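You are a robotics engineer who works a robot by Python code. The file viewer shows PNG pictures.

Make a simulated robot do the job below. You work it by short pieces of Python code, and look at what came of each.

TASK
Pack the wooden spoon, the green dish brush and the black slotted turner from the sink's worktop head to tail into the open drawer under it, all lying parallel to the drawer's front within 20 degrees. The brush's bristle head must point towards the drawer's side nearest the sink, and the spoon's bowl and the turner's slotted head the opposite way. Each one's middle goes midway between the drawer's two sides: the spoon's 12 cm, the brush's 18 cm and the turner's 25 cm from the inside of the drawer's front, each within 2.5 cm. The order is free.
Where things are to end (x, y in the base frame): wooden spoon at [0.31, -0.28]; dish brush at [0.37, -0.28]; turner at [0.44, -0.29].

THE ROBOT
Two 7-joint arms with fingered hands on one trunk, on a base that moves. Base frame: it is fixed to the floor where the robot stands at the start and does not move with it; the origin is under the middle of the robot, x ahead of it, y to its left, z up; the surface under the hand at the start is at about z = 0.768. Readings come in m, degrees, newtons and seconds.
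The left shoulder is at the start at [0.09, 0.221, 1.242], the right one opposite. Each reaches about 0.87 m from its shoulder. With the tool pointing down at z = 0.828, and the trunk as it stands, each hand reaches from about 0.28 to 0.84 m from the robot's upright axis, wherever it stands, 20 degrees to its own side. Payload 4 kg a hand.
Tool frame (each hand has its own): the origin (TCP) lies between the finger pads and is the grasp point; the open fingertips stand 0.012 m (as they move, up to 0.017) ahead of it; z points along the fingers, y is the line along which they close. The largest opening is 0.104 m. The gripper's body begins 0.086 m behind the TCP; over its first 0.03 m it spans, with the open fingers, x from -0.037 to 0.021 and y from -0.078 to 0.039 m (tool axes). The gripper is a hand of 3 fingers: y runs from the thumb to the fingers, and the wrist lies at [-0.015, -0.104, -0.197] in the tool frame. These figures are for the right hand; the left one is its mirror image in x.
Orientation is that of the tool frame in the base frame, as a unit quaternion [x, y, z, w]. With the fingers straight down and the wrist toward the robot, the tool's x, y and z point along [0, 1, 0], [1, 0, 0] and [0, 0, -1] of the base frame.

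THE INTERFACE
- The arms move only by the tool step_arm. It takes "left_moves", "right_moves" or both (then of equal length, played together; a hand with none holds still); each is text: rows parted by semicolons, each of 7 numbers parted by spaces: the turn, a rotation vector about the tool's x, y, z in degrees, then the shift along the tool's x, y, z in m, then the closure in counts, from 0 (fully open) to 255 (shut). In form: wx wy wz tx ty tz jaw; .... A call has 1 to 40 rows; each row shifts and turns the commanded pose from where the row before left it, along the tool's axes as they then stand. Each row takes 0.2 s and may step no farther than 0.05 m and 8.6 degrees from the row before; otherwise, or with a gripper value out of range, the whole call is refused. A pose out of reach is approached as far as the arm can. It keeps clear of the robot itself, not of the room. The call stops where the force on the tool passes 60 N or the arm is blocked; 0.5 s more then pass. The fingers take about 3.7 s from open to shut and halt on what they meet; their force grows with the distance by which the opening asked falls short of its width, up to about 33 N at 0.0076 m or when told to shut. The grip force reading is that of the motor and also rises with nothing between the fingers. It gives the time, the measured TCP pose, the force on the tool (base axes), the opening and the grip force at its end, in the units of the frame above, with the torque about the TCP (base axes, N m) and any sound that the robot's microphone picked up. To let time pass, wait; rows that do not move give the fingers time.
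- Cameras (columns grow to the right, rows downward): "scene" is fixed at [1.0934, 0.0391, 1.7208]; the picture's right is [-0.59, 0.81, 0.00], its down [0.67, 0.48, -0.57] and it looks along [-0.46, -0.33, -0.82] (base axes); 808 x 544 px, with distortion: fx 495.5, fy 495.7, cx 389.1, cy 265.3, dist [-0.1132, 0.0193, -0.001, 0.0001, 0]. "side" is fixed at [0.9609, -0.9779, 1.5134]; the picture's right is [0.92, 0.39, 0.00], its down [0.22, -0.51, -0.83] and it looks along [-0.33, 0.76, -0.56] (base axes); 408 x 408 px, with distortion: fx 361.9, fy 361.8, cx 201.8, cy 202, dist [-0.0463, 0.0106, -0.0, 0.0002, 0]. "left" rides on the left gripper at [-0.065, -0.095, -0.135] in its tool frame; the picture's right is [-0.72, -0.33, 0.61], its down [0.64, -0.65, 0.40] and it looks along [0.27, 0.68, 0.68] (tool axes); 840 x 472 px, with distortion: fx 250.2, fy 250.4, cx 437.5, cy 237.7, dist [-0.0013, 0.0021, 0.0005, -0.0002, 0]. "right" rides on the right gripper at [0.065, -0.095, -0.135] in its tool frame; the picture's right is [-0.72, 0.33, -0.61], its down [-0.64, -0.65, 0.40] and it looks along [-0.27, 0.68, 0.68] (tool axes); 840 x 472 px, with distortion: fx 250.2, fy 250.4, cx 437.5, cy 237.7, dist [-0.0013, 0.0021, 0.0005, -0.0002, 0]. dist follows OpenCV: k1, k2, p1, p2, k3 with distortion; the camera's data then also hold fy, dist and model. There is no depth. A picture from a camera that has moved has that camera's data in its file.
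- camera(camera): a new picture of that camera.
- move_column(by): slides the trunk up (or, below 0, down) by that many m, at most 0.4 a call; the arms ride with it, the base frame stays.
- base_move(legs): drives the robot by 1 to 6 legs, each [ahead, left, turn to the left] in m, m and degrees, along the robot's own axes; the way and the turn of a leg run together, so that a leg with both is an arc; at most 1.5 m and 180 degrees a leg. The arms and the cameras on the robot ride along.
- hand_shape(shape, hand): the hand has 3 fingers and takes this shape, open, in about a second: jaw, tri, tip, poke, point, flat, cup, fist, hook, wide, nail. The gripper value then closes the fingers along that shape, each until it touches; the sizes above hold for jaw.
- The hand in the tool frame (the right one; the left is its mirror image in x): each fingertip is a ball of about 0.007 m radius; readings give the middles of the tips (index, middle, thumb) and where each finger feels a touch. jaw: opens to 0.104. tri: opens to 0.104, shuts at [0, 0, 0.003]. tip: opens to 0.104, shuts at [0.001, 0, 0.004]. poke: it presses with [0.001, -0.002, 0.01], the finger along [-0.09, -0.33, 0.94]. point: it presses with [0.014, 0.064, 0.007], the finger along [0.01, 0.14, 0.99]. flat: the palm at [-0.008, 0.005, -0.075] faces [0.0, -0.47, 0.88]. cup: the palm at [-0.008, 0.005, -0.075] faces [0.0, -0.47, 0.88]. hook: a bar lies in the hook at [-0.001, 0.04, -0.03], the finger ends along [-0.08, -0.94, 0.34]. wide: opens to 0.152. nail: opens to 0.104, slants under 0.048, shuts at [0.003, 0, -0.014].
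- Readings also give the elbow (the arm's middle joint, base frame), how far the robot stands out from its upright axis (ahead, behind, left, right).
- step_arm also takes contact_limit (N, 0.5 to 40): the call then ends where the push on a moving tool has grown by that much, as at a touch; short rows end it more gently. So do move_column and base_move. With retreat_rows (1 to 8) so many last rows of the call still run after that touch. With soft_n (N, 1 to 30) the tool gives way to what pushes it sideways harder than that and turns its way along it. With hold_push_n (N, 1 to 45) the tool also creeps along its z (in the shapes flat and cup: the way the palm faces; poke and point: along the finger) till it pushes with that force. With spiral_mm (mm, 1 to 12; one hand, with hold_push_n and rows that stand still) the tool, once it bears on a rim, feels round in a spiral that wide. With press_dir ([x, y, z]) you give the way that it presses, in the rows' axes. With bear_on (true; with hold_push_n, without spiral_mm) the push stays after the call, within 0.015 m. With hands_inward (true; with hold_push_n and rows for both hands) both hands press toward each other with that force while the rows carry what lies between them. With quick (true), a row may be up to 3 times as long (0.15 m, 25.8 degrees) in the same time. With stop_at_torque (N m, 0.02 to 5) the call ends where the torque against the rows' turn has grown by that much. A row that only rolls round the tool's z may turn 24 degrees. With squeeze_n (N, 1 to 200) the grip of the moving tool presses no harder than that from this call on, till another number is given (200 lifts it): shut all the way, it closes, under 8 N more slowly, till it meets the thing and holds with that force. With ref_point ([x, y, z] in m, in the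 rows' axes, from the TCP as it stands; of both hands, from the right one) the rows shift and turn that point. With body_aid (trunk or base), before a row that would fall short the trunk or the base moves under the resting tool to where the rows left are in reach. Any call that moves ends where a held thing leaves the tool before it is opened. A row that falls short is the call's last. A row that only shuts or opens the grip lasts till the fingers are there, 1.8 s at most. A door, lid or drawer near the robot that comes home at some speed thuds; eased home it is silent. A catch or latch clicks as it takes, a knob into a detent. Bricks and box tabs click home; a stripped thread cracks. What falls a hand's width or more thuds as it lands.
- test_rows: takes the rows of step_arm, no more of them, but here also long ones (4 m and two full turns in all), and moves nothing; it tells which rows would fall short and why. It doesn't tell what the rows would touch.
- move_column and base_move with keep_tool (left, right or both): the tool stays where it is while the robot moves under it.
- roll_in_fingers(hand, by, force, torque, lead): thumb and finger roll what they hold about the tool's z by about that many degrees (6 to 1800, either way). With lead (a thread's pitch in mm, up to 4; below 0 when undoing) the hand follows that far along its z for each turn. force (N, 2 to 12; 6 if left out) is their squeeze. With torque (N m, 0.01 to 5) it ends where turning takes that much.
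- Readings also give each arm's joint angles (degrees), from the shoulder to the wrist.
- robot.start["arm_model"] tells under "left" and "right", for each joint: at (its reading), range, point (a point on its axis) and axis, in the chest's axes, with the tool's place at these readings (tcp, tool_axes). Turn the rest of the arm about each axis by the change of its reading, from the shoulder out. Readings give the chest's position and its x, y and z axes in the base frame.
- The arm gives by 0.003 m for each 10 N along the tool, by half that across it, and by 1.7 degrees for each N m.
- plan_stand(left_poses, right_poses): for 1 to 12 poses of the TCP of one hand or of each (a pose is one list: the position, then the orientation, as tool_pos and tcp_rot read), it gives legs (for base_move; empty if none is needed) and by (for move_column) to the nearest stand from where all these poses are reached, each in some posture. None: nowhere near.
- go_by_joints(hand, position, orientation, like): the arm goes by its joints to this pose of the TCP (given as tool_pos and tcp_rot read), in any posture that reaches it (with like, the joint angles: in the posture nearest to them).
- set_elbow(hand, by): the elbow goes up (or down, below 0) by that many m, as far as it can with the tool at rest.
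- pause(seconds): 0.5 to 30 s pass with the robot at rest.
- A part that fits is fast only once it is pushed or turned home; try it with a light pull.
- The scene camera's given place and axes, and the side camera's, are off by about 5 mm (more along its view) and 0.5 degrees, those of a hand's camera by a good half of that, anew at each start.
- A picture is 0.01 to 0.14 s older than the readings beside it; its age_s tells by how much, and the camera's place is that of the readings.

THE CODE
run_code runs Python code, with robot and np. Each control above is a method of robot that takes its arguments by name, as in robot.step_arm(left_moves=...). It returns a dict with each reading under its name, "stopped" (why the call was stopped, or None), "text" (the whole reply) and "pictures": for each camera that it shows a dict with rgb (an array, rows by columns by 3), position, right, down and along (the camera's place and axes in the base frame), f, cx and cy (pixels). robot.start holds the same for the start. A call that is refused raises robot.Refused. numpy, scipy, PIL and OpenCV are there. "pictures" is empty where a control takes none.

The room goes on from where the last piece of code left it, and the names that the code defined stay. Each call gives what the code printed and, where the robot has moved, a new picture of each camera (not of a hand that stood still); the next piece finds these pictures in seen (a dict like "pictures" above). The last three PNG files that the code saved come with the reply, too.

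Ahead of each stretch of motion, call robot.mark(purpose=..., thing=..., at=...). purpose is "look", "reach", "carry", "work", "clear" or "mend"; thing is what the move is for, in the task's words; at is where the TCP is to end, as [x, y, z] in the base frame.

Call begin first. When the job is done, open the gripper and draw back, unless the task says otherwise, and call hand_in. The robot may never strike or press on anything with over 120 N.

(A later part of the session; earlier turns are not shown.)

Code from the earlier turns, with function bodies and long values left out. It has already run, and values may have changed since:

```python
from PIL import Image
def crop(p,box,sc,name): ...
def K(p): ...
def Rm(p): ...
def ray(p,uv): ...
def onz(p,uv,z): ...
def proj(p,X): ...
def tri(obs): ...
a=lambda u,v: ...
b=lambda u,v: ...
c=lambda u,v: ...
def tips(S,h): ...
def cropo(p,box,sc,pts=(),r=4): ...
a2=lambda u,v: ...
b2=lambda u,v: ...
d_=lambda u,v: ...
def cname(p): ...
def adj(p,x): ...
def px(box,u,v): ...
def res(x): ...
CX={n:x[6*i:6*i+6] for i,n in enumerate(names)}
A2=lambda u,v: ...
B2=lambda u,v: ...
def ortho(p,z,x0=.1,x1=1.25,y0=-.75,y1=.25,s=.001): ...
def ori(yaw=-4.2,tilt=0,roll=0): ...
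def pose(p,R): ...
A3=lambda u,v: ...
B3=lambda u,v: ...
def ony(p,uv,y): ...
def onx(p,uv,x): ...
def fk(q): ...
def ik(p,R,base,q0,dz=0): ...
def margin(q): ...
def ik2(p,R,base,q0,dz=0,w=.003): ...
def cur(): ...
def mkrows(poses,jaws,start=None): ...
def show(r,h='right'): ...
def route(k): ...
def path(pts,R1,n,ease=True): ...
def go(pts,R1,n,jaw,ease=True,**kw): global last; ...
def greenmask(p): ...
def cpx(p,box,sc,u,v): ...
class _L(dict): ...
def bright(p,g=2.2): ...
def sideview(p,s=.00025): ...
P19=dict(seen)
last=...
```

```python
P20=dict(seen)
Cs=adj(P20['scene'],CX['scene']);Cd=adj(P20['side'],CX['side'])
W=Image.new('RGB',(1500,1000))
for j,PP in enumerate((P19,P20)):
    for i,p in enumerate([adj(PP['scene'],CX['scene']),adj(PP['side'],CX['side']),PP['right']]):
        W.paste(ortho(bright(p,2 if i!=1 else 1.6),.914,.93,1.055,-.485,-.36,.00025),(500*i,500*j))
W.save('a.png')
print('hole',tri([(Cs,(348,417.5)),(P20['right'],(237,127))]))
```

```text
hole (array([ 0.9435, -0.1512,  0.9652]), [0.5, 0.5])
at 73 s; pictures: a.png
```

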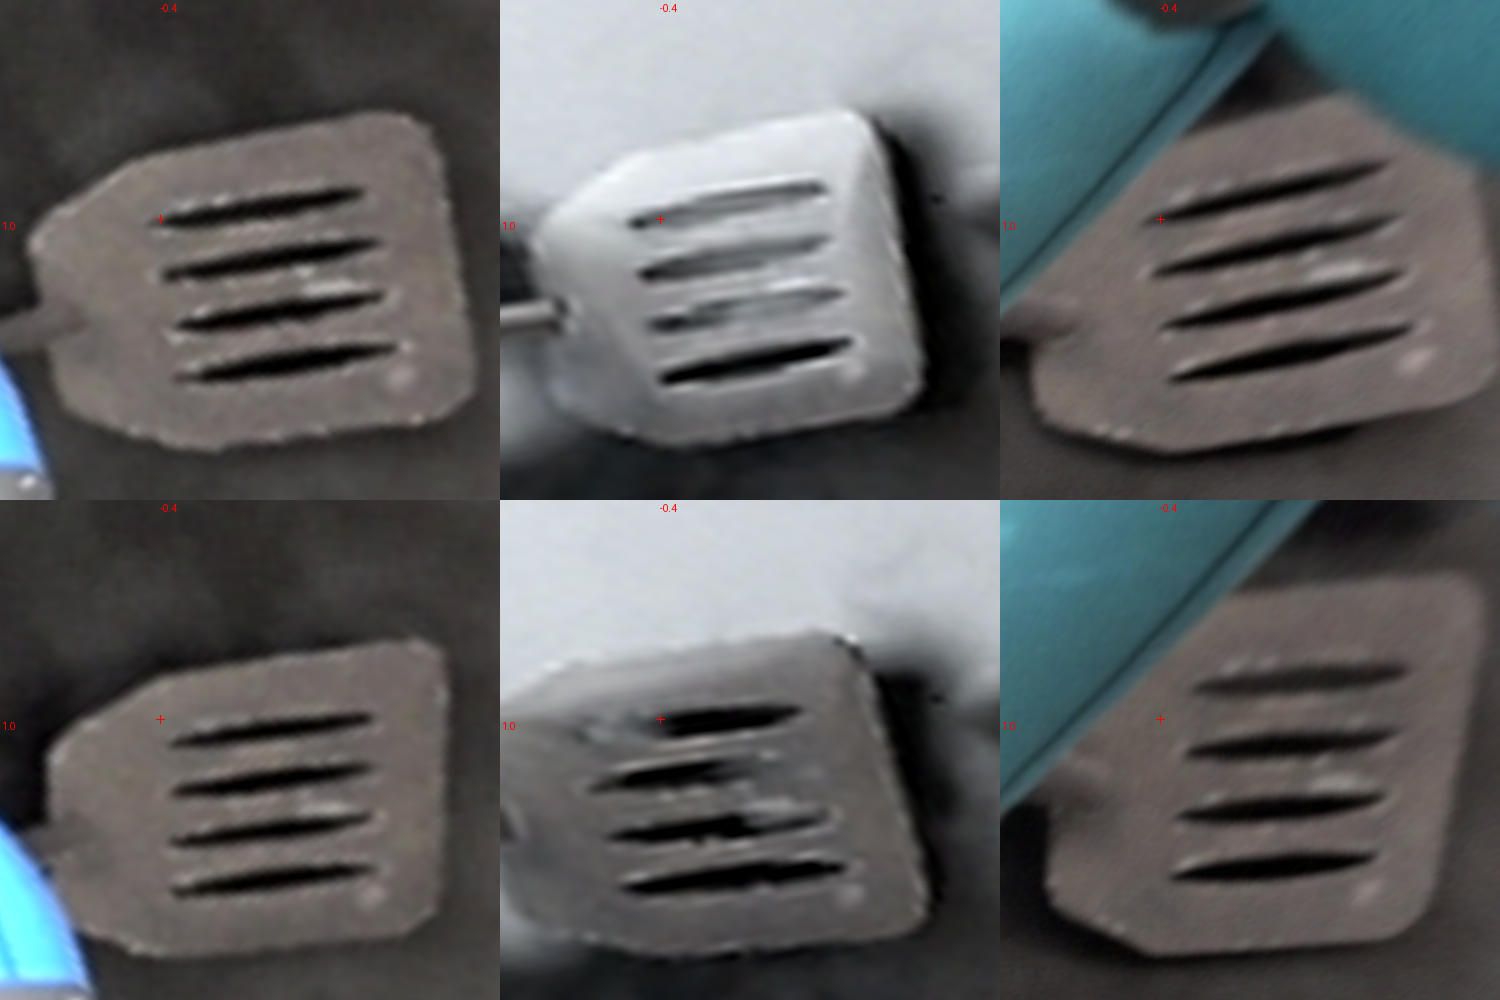

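```python
last=robot.step_arm(right_moves='0 0 0 0 0 -0.003 255; 0 0 0 0 0 -0.005 255; 0 0 0 0 0 -0.005 255; 0 0 0 0 0 -0.003 255');show(last)
```

```text
stopped None
t: 74.0
right_tool_pos: [0.958, -0.2827, 0.9598]
right_tcp_rot: [0.698, 0.716, 0.0, 0.001]
right_ft_force: [0.5, -0.5, -1.0]
right_ft_torque: [0.01, 0.0, -0.01]
right_opening: 0.0114
right_finger_force: 6.9
right_shape: jaw
right_fingertips: [[0.0055, 0.009, 0.0031], [-0.0106, 0.0121, 0.0036], [0.0002, -0.0075, 0.0014]]
right_touch: [[0.0043, 0.0064, -0.0029], [-0.0115, 0.0062, -0.0012], [-0.0002, -0.0003, -0.0023]]
right_joint angles: [45.4, 67.3, -64.4, 58.6, 93.8, -29.6, -5.7]
right_elbow: [0.5591, -0.2587, 1.2885]
right joints allow a turn about the tool's z of: [0.0, 0.0]
trunk travel left (down, up): [-0.772, 0.168]
chest position: [0.3089, 0.2227, 1.3557]
at 74 s; pictures: scene, right, side
```

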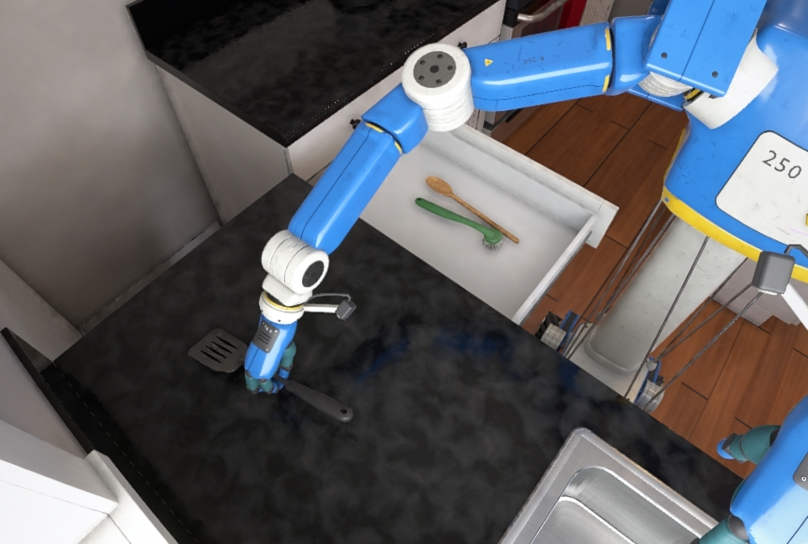

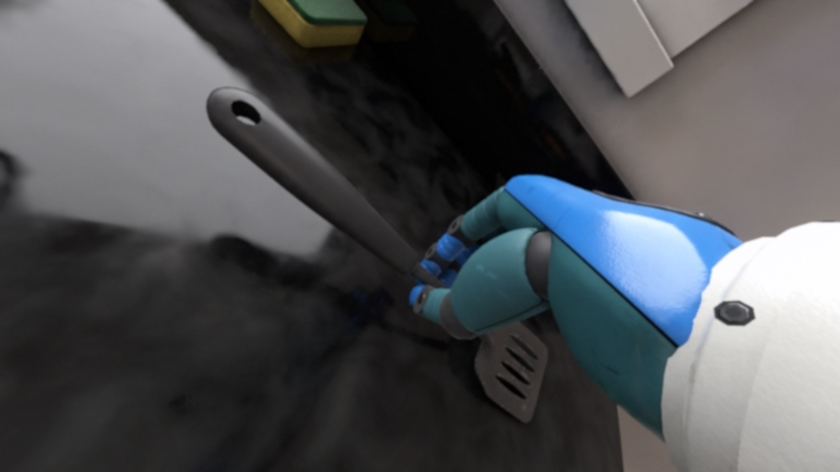

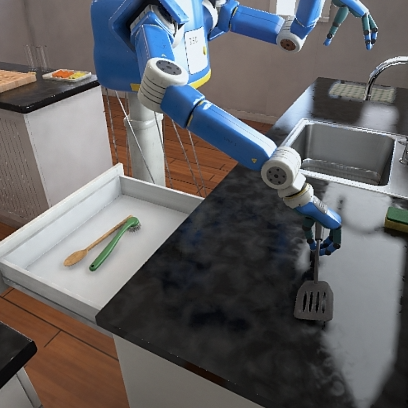

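```python
P21=dict(seen)
W=Image.new('RGB',(1500,1000))
for j,PP in enumerate((P20,P21)):
    for i,p in enumerate([adj(PP['scene'],CX['scene']),adj(PP['side'],CX['side']),PP['right']]):
        W.paste(ortho(bright(p,2 if i!=1 else 1.6),.914,.93,1.055,-.485,-.36,.00025),(500*i,500*j))
W.save('a.png')
Cs=adj(P21['scene'],CX['scene'])
print('hole',tri([(Cs,(345,411)),(P21['right'],(246,112))]))
cropo(bright(P21['side'],1.6),(280,205,360,335),8).save('b.png')
cropo(bright(P21['right'],1.6),(380,215,560,435),5).save('c.png')
```

```text
hole (array([ 0.9436, -0.1535,  0.9934]), [1.0, 1.0])
at 74 s; pictures: a.png, b.png, c.png
```

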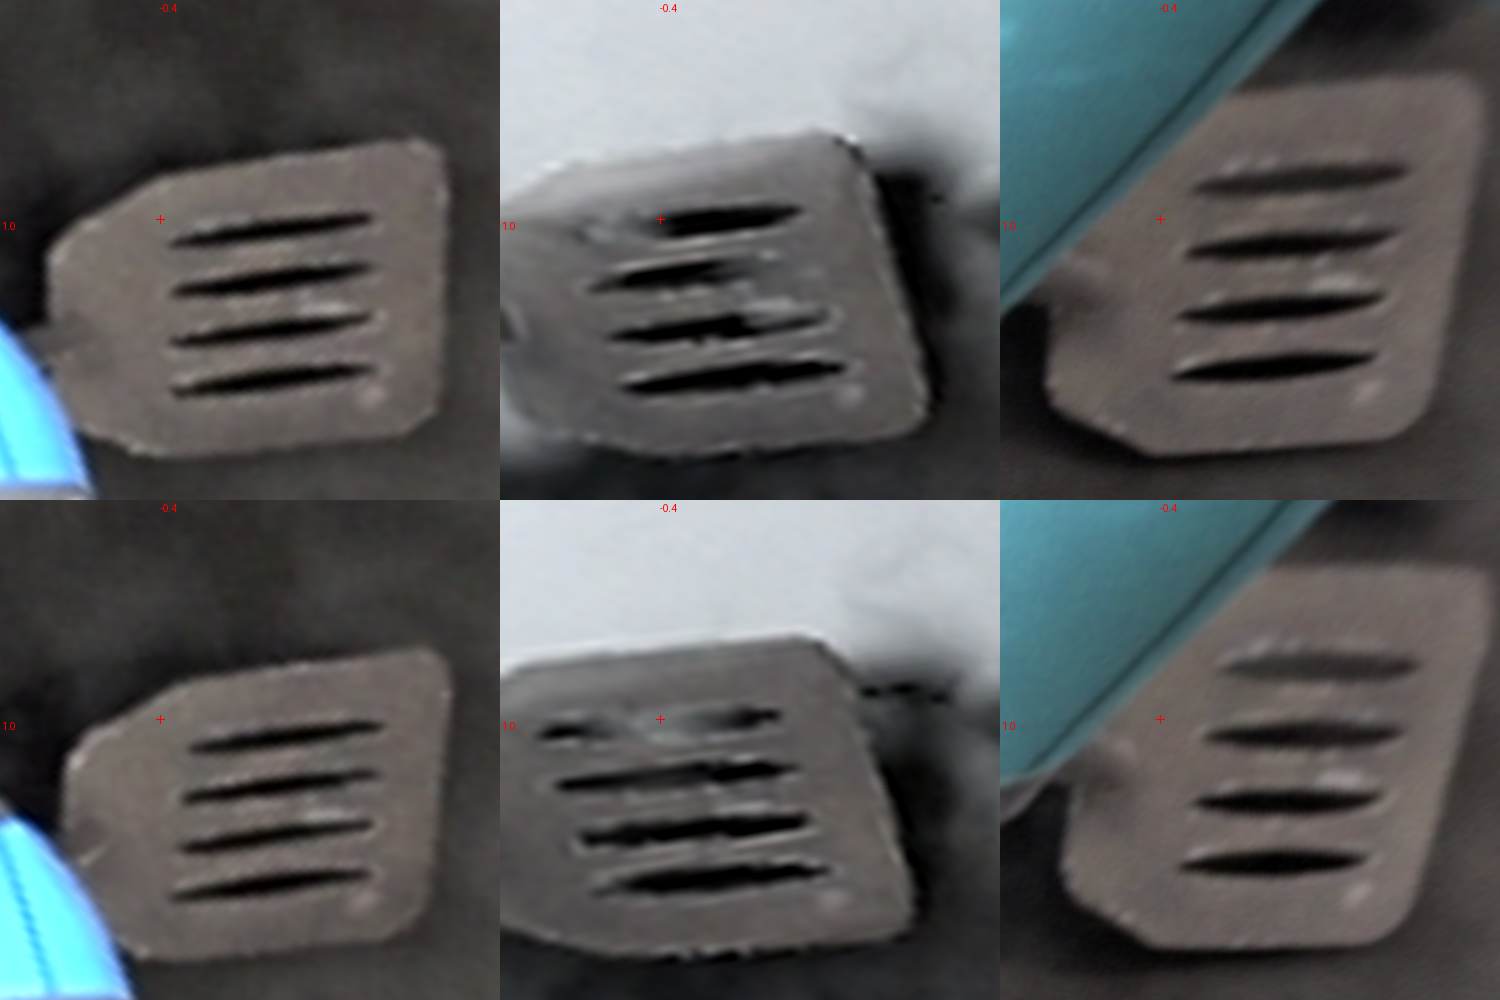

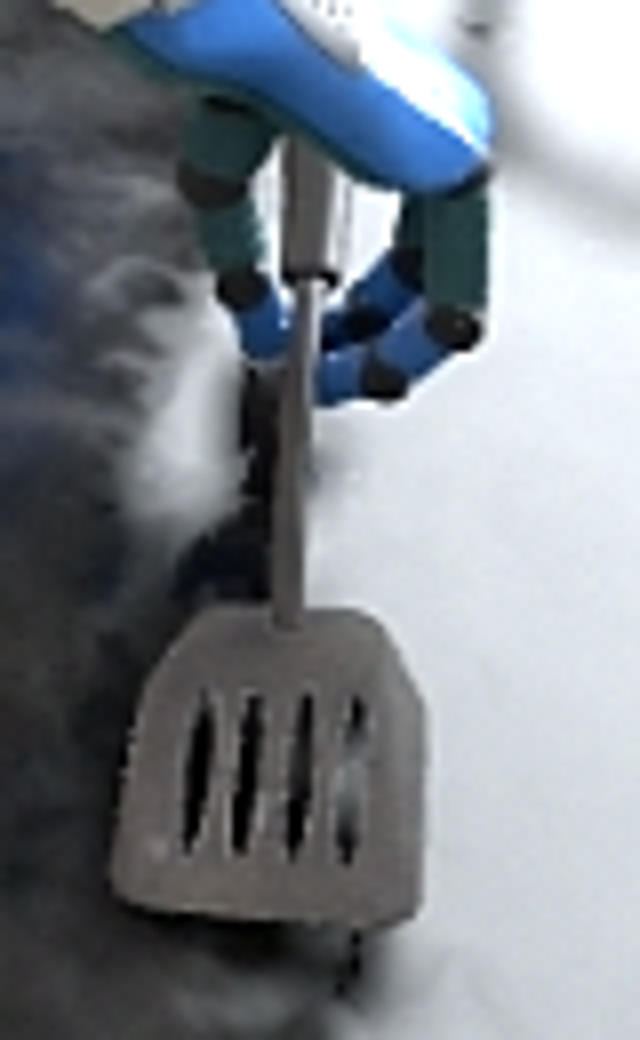

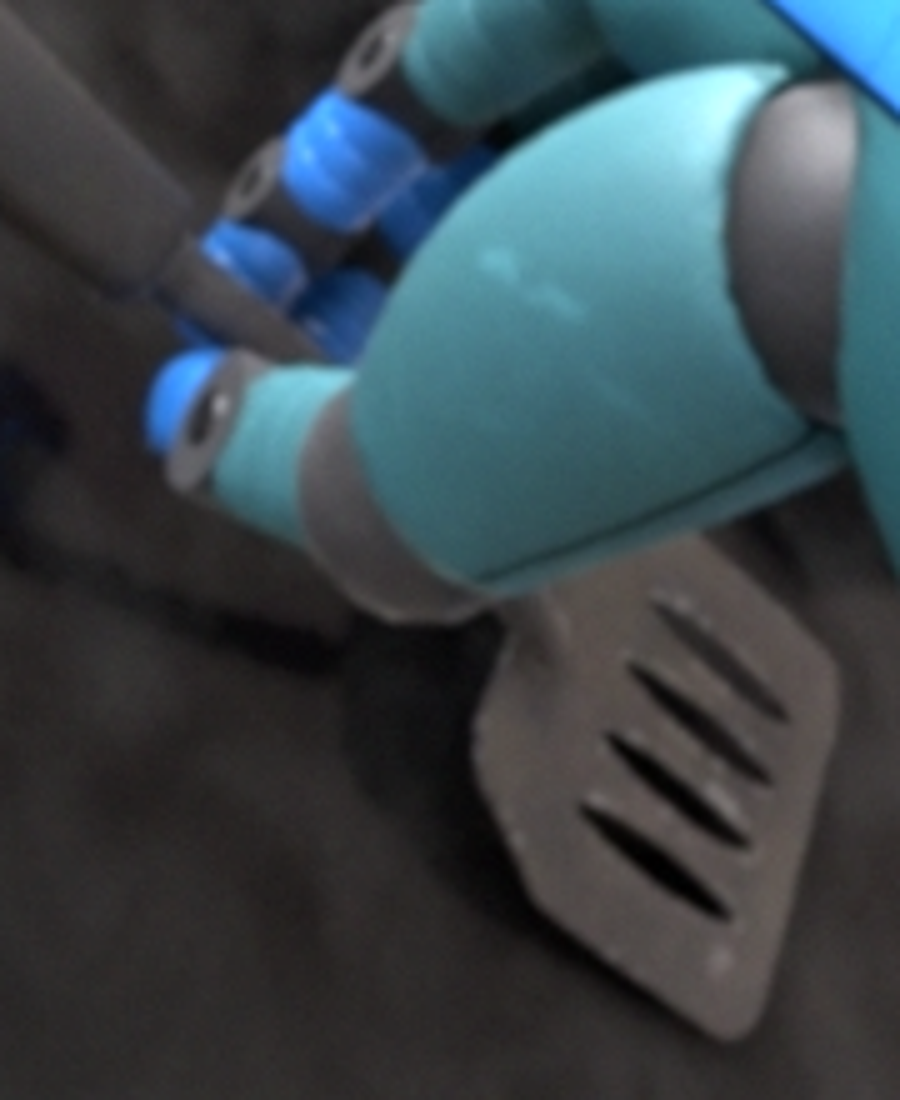

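```python
robot.mark(purpose='mend',thing='black slotted turner',at=[.961,-.299,.922])
go([[.9595,-.2832,.9235]],ori(1.7),7,255);show(last)
last=robot.step_arm(right_moves='0 0 0 0 0 0 180; 0 0 0 -0.005 0.0005 0 180; 0 0 0 -0.007 0.0005 0 180; 0 0 0 -0.004 0 0.0005 180');show(last);print(tips(last,'right'))
```

```text
stopped None
t: 75.7
right_tool_pos: [0.9609, -0.2848, 0.9234]
right_tcp_rot: [0.695, 0.719, 0.0, 0.0]
right_ft_force: [-0.5, -0.7, -0.9]
right_ft_torque: [0.02, 0.02, 0.02]
right_opening: 0.0111
right_finger_force: 7.5
right_shape: jaw
right_fingertips: [[0.0055, 0.009, 0.0031], [-0.0107, 0.0118, 0.0029], [-0.001, -0.006, 0.0015]]
right_touch: [[0.0048, 0.0071, -0.0047], -, [0.0011, -0.0014, -0.0039]]
right_joint angles: [43.2, 61.7, -61.9, 50.9, 97.1, -28.6, -13.8]
right_elbow: [0.5676, -0.2443, 1.2622]
right joints allow a turn about the tool's z of: [0.0, 0.0]
trunk travel left (down, up): [-0.772, 0.168]
chest position: [0.3089, 0.2227, 1.3557]
stopped None
t: 78.2
right_tool_pos: [0.9625, -0.2998, 0.9239]
right_tcp_rot: [0.695, 0.719, 0.0, 0.0]
right_ft_force: [-0.4, -1.1, 1.0]
right_ft_torque: [0.01, -0.02, -0.01]
right_opening: 0.0312
right_finger_force: 0.0
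right_shape: jaw
right_fingertips: [[0.0062, 0.0218, 0.0037], [-0.011, 0.0222, 0.0038], [-0.0002, -0.0227, 0.0024]]
right_joint angles: [43.0, 59.9, -58.8, 45.6, 100.6, -30.6, -20.9]
right_elbow: [0.5709, -0.2391, 1.2562]
right joints allow a turn about the tool's z of: [0.0, 0.0]
trunk travel left (down, up): [-0.772, 0.168]
chest position: [0.3088, 0.2229, 1.3557]
[[ 0.9841 -0.2929  0.9202]
 [ 0.9851 -0.31    0.9201]
 [ 0.9398 -0.3008  0.9215]]
at 78 s; pictures: scene, right, side
```

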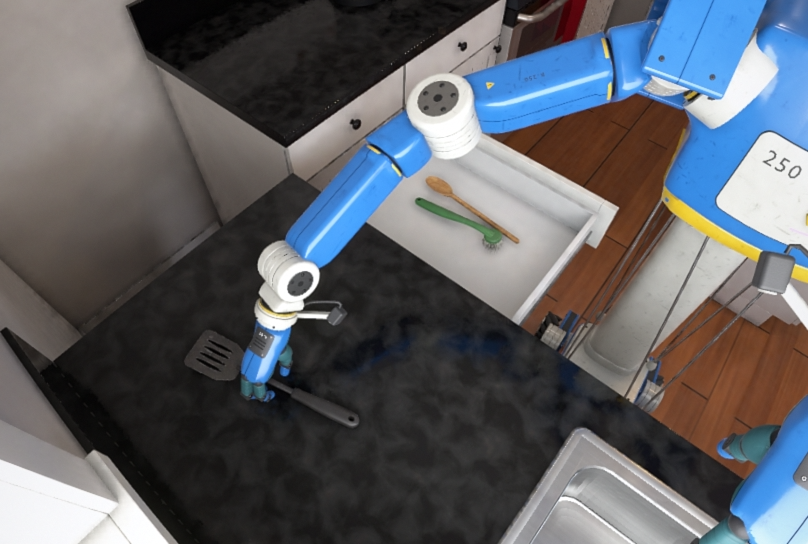

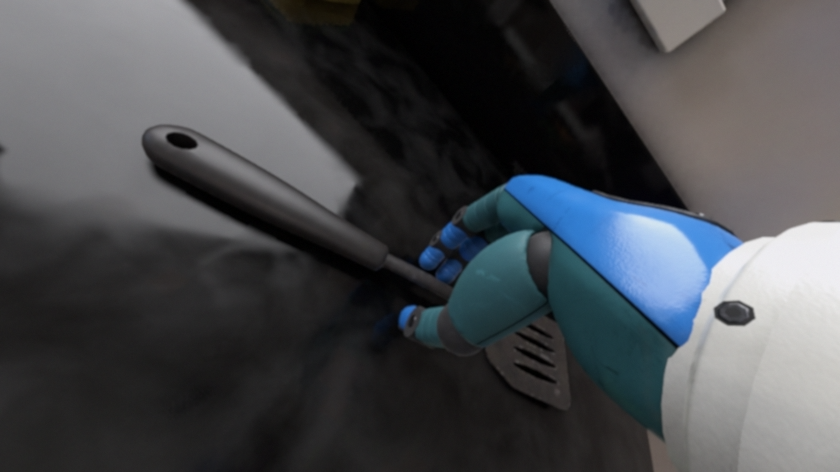

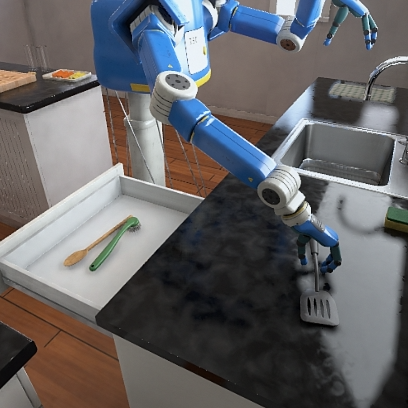

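```python
P22=dict(seen)
Cs=adj(P22['scene'],CX['scene']);Cd=adj(P22['side'],CX['side'])
W=Image.new('RGB',(1440,1120))
for i,p in enumerate([Cs,P22['right']]): W.paste(ortho(bright(p,2),.926,.91,1.05,-.49,-.13,.00025),(0,560*i))
W.save('a.png')
print(onz(P22['right'],(388,260),.9245),onz(P22['right'],(181,140),.9265),onz(P22['right'],(440,289),.928))
```

```text
[ 0.956  -0.2645  0.9245] [ 0.9316 -0.1534  0.9265] [ 0.9631 -0.3052  0.928 ]
at 78 s; pictures: a.png
```

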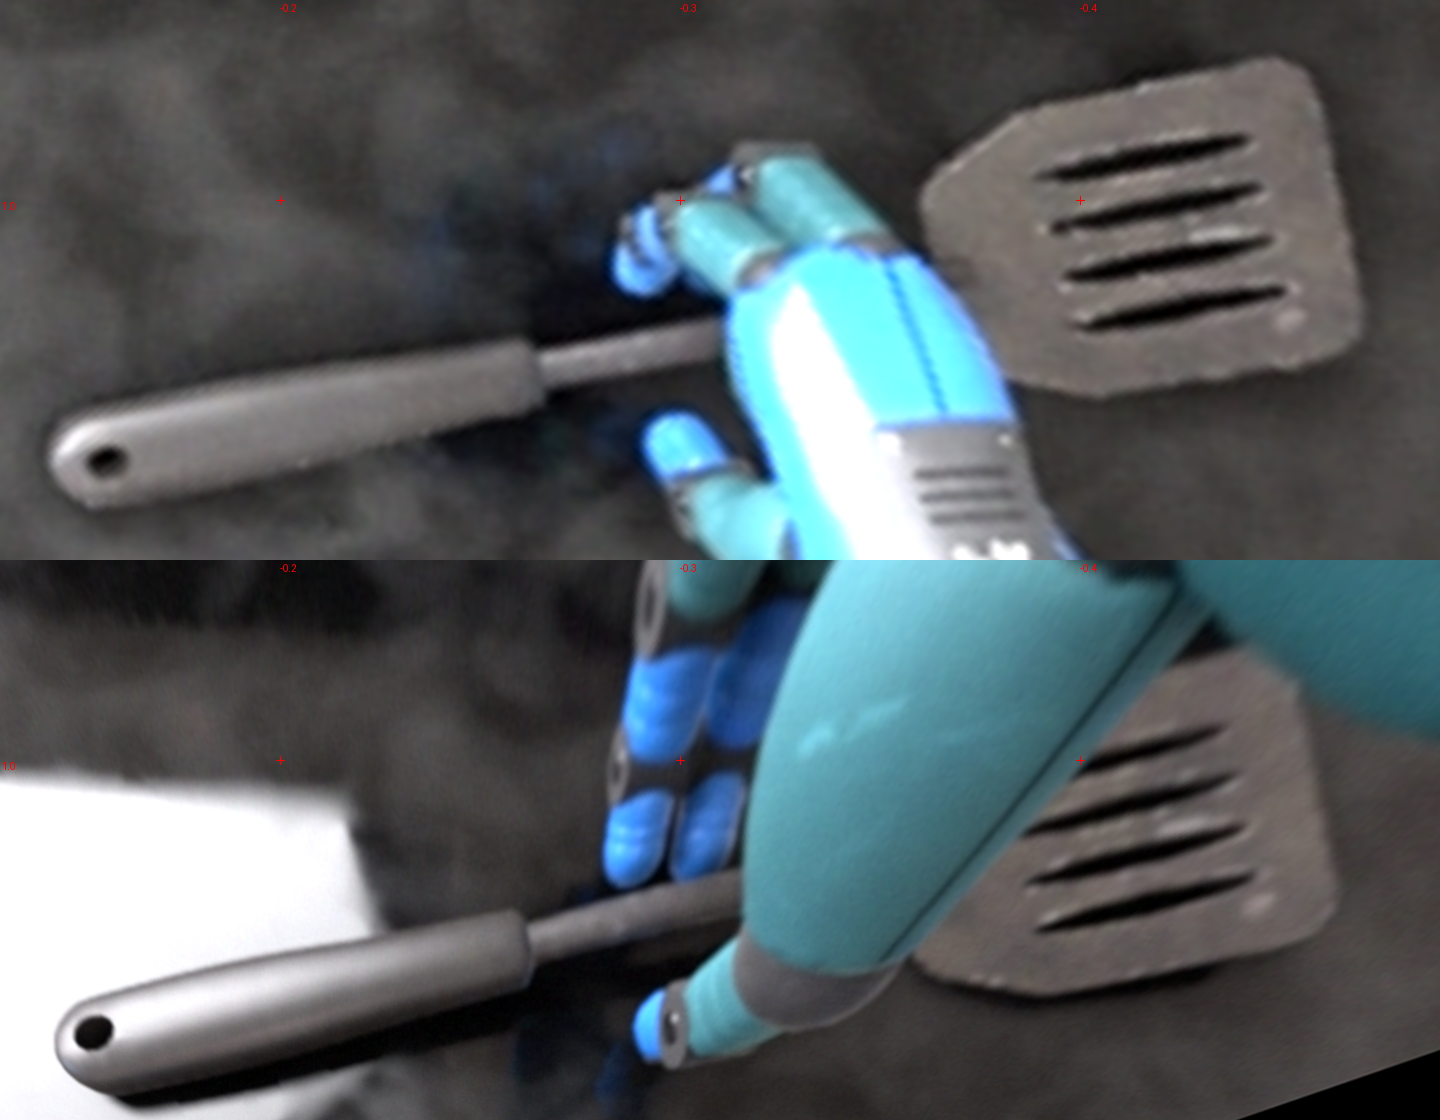

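```python
pp=path([[.9605,-.3005,.9215]],ori(9.5),3,False)
rows=mkrows(pp+[pp[-1]]*4,[180,190,205,230,255,255,255])
t=robot.test_rows(right_moves=rows)['text'];print(t)
if t.startswith('every'):
    last=robot.step_arm(right_moves=rows,squeeze_n=9);show(last);print(tips(last,'right'))
```

```text
every row is in reach
right fingertips at the last pose, as now bent (base frame): [[0.981, -0.29, 0.917], [0.984, -0.307, 0.917], [0.938, -0.304, 0.918]]
stopped None
t: 80.7
right_tool_pos: [0.9604, -0.3001, 0.9215]
right_tcp_rot: [0.647, 0.763, 0.002, -0.001]
right_ft_force: [0.2, 0.3, 0.0]
right_mean force: [0.11, 0.4, 0.16]
right_ft_torque: [0.01, 0.03, -0.03]
right_opening: 0.0081
right_finger_force: 8.9
right_shape: jaw
right_fingertips: [[0.0063, 0.0088, 0.0031], [-0.0109, 0.0074, 0.0034], [0.0009, -0.0063, 0.0004]]
right_touch: [[0.0058, 0.0055, -0.0028], [-0.0102, 0.0057, -0.0034], [0.001, -0.0019, -0.0036]]
right_joint angles: [41.9, 57.0, -52.2, 39.7, 107.2, -35.9, -39.0]
right_elbow: [0.5752, -0.2278, 1.2444]
right joints allow a turn about the tool's z of: [0.0, -10.0]
trunk travel left (down, up): [-0.772, 0.168]
chest position: [0.3089, 0.2228, 1.3557]
[[ 0.9681 -0.2924  0.9184]
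 [ 0.9695 -0.3096  0.9181]
 [ 0.954  -0.3002  0.9211]]
at 81 s; pictures: scene, right, side
```

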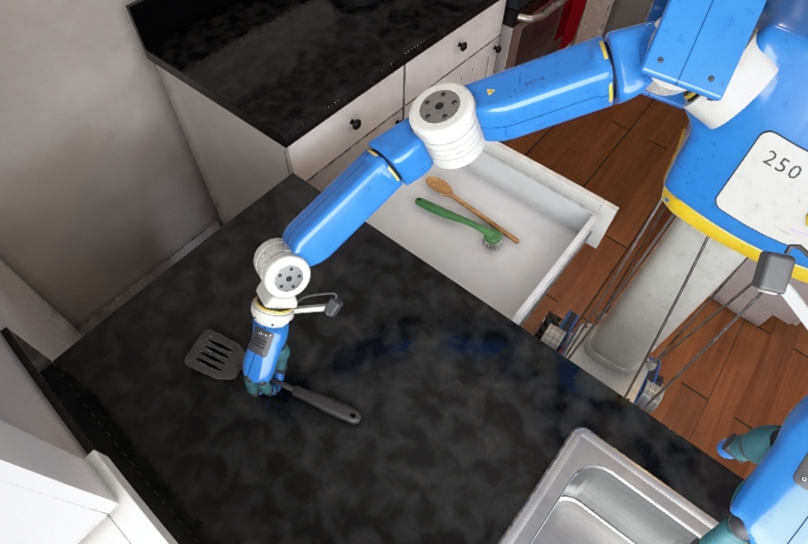

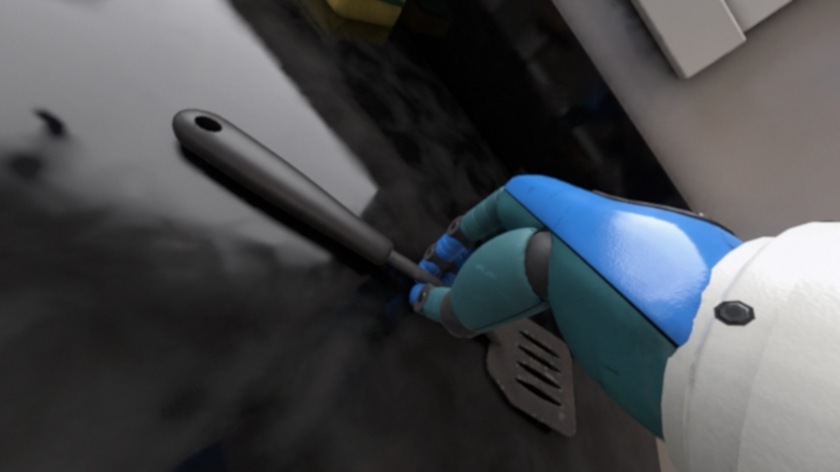

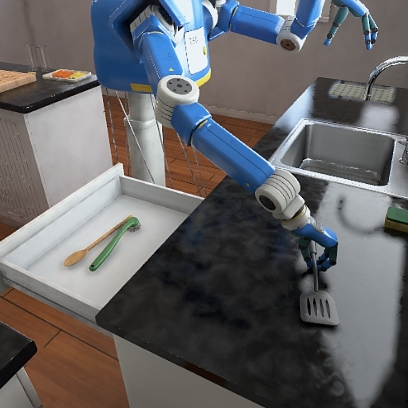

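```python
P23=dict(seen)
robot.mark(purpose='carry',thing='black slotted turner',at=[.442,-.285,.78])
go([[.958,-.300,.938],[.948,-.2995,.953]],ori(9.0),7,255);show(last)
```

```text
stopped None
t: 82.6
right_tool_pos: [0.9476, -0.2995, 0.9525]
right_tcp_rot: [0.647, 0.762, -0.003, -0.001]
right_ft_force: [-0.6, 0.5, 0.0]
right_ft_torque: [0.02, -0.02, 0.0]
right_opening: 0.0069
right_finger_force: 8.7
right_shape: jaw
right_fingertips: [[0.0063, 0.007, 0.0032], [-0.0107, 0.0055, 0.0019], [0.0013, -0.0054, 0.0006]]
right_touch: [[0.0063, 0.0049, -0.0023], [-0.0116, 0.0103, -0.0078], [0.0033, 0.0001, -0.0041]]
right_joint angles: [42.0, 65.5, -57.7, 52.2, 106.4, -34.1, -29.5]
right_elbow: [0.5568, -0.2603, 1.2727]
right joints allow a turn about the tool's z of: [0.0, -20.0]
trunk travel left (down, up): [-0.772, 0.168]
chest position: [0.3088, 0.2226, 1.3555]
at 83 s; pictures: scene, right, side
```

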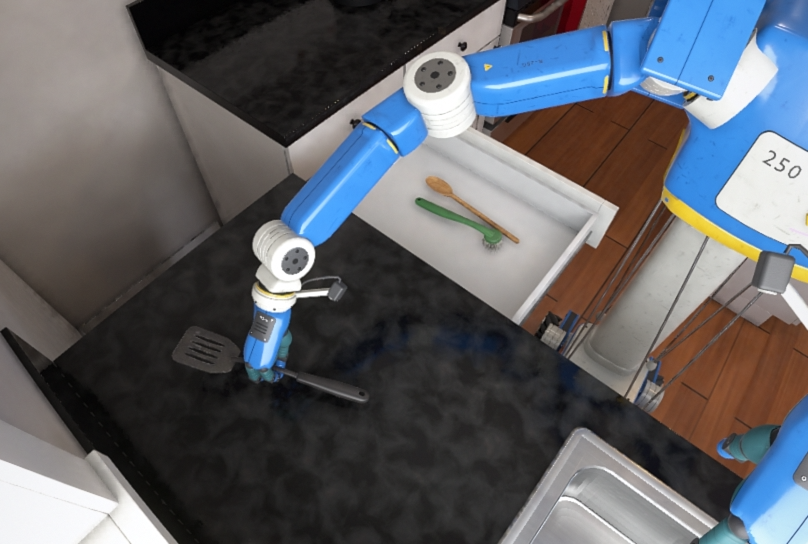

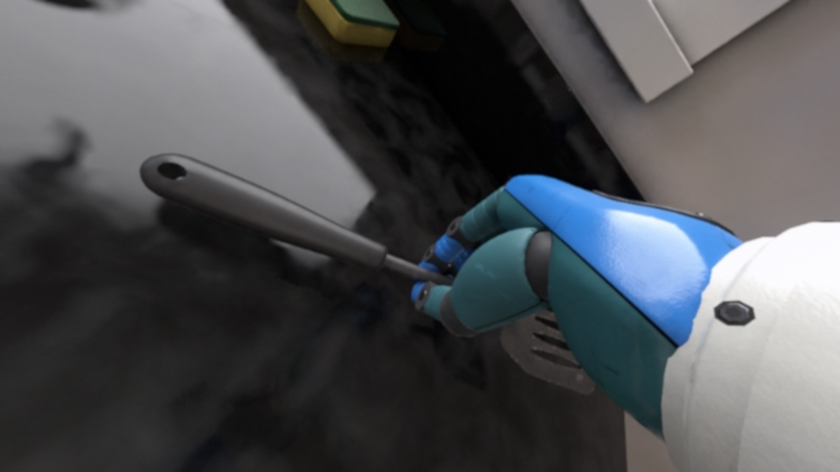

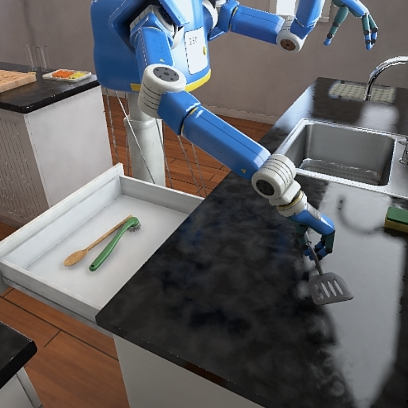

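```python
P24=dict(seen)
Cs=adj(P24['scene'],CX['scene']);Cd=adj(P24['side'],CX['side'])
print('hole',tri([(Cs,(360,394.5)),(P24['right'],(172,170))]))
print('start',tri([(Cs,(297,376)),(P24['right'],(386,259))]))
cropo(bright(Cs,1.8),(160,300,380,420),6).save('a.png')
cropo(bright(P24['side'],1.6),(285,205,365,315),8).save('b.png')
cropo(bright(P24['right'],1.6),(120,140,620,410),3).save('c.png')
```

```text
hole (array([ 0.8942, -0.164 ,  0.9405]), [3.7, 3.7])
start (array([ 0.9372, -0.265 ,  0.9525]), [0.6, 0.6])
at 83 s; pictures: a.png, b.png, c.png
```

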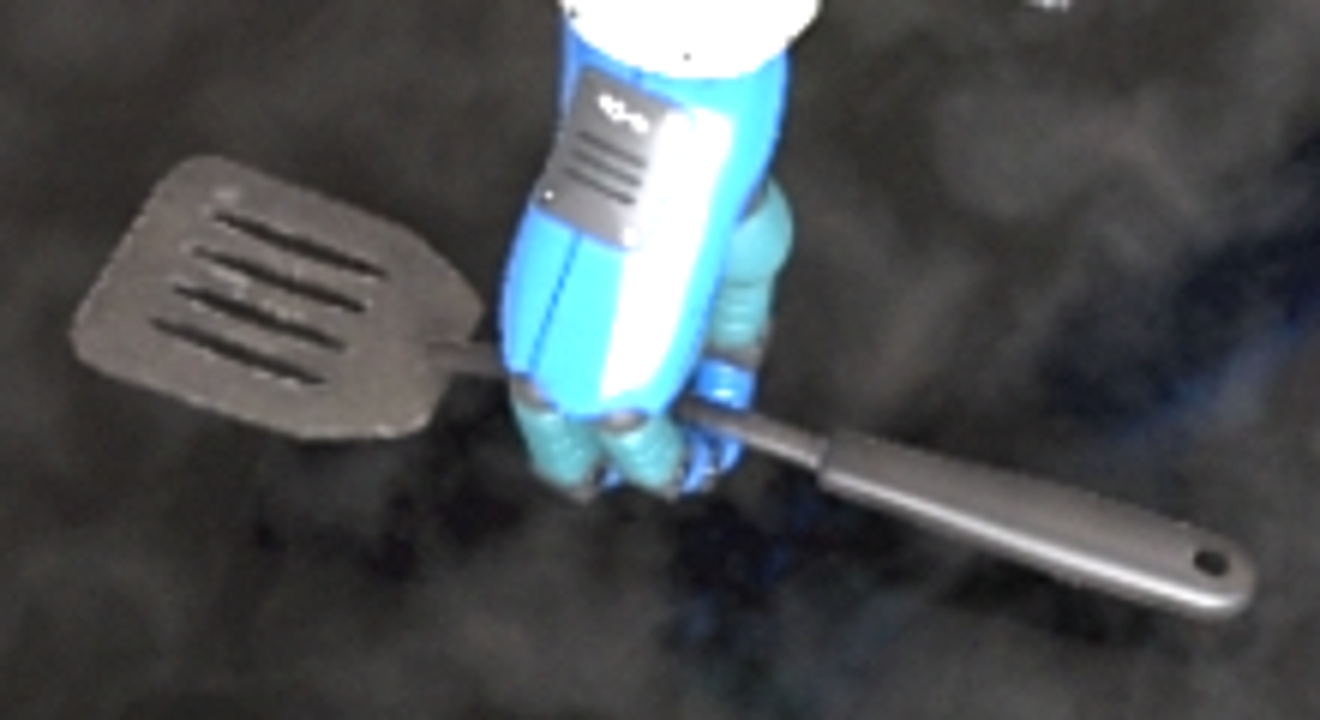

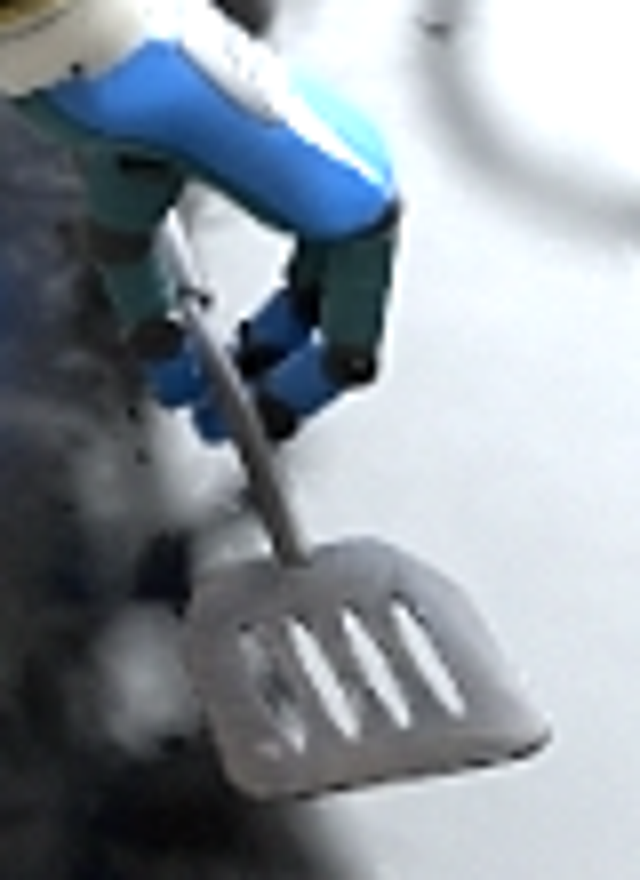

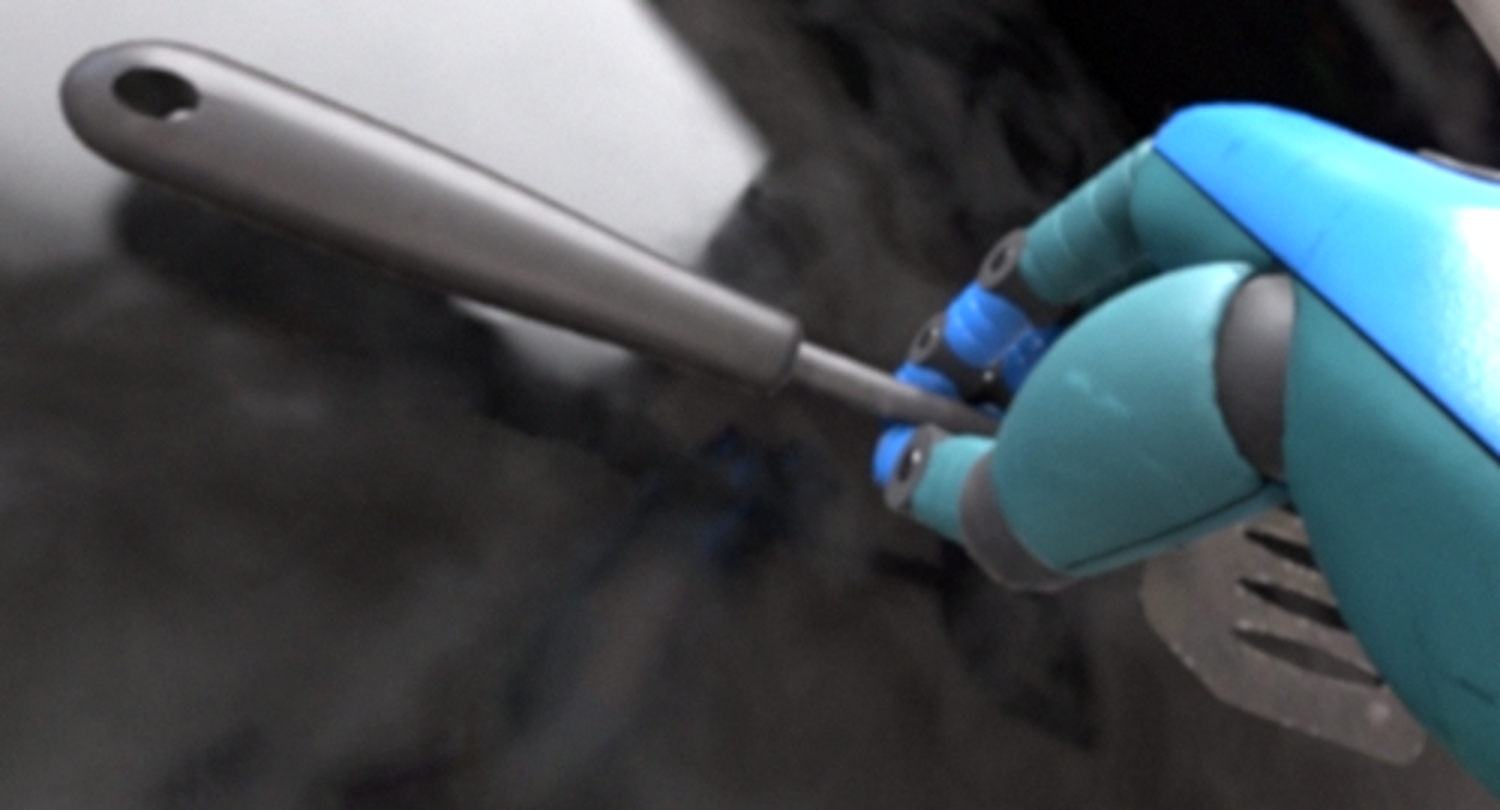

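```python
last=robot.pause(seconds=1.2);show(last)
P25={c:robot.camera(camera=c)['pictures'][c] for c in ('scene','side','right')}
Cs=adj(P25['scene'],CX['scene']);Cd=adj(P25['side'],CX['side'])
cropo(bright(Cs,1.8),(160,300,380,420),6).save('a.png')
cropo(bright(P25['side'],1.6),(285,205,365,315),8).save('b.png')
cropo(bright(P25['right'],1.6),(120,100,620,410),3).save('c.png')
```

```text
stopped None
t: 83.8
right_tool_pos: [0.9479, -0.2993, 0.9526]
right_tcp_rot: [0.647, 0.762, -0.003, -0.002]
right_ft_force: [-0.3, -0.1, -1.2]
right_mean force: [-0.02, 0.14, -0.85]
right_ft_torque: [0.04, 0.01, 0.02]
right_opening: 0.0069
right_finger_force: 9.2
right_shape: jaw
right_fingertips: [[0.0063, 0.007, 0.0032], [-0.0107, 0.0055, 0.0019], [0.0013, -0.0054, 0.0006]]
right_touch: [[0.0062, 0.0049, -0.0031], [-0.0117, 0.0104, -0.0078], [0.003, -0.0001, -0.0037]]
right_joint angles: [42.0, 65.4, -57.7, 52.1, 106.4, -34.1, -29.6]
right_elbow: [0.5553, -0.2582, 1.273]
trunk travel left (down, up): [-0.772, 0.168]
chest position: [0.3089, 0.2226, 1.3555]
at 84 s; pictures: scene, side, a.png, b.png, c.png
```

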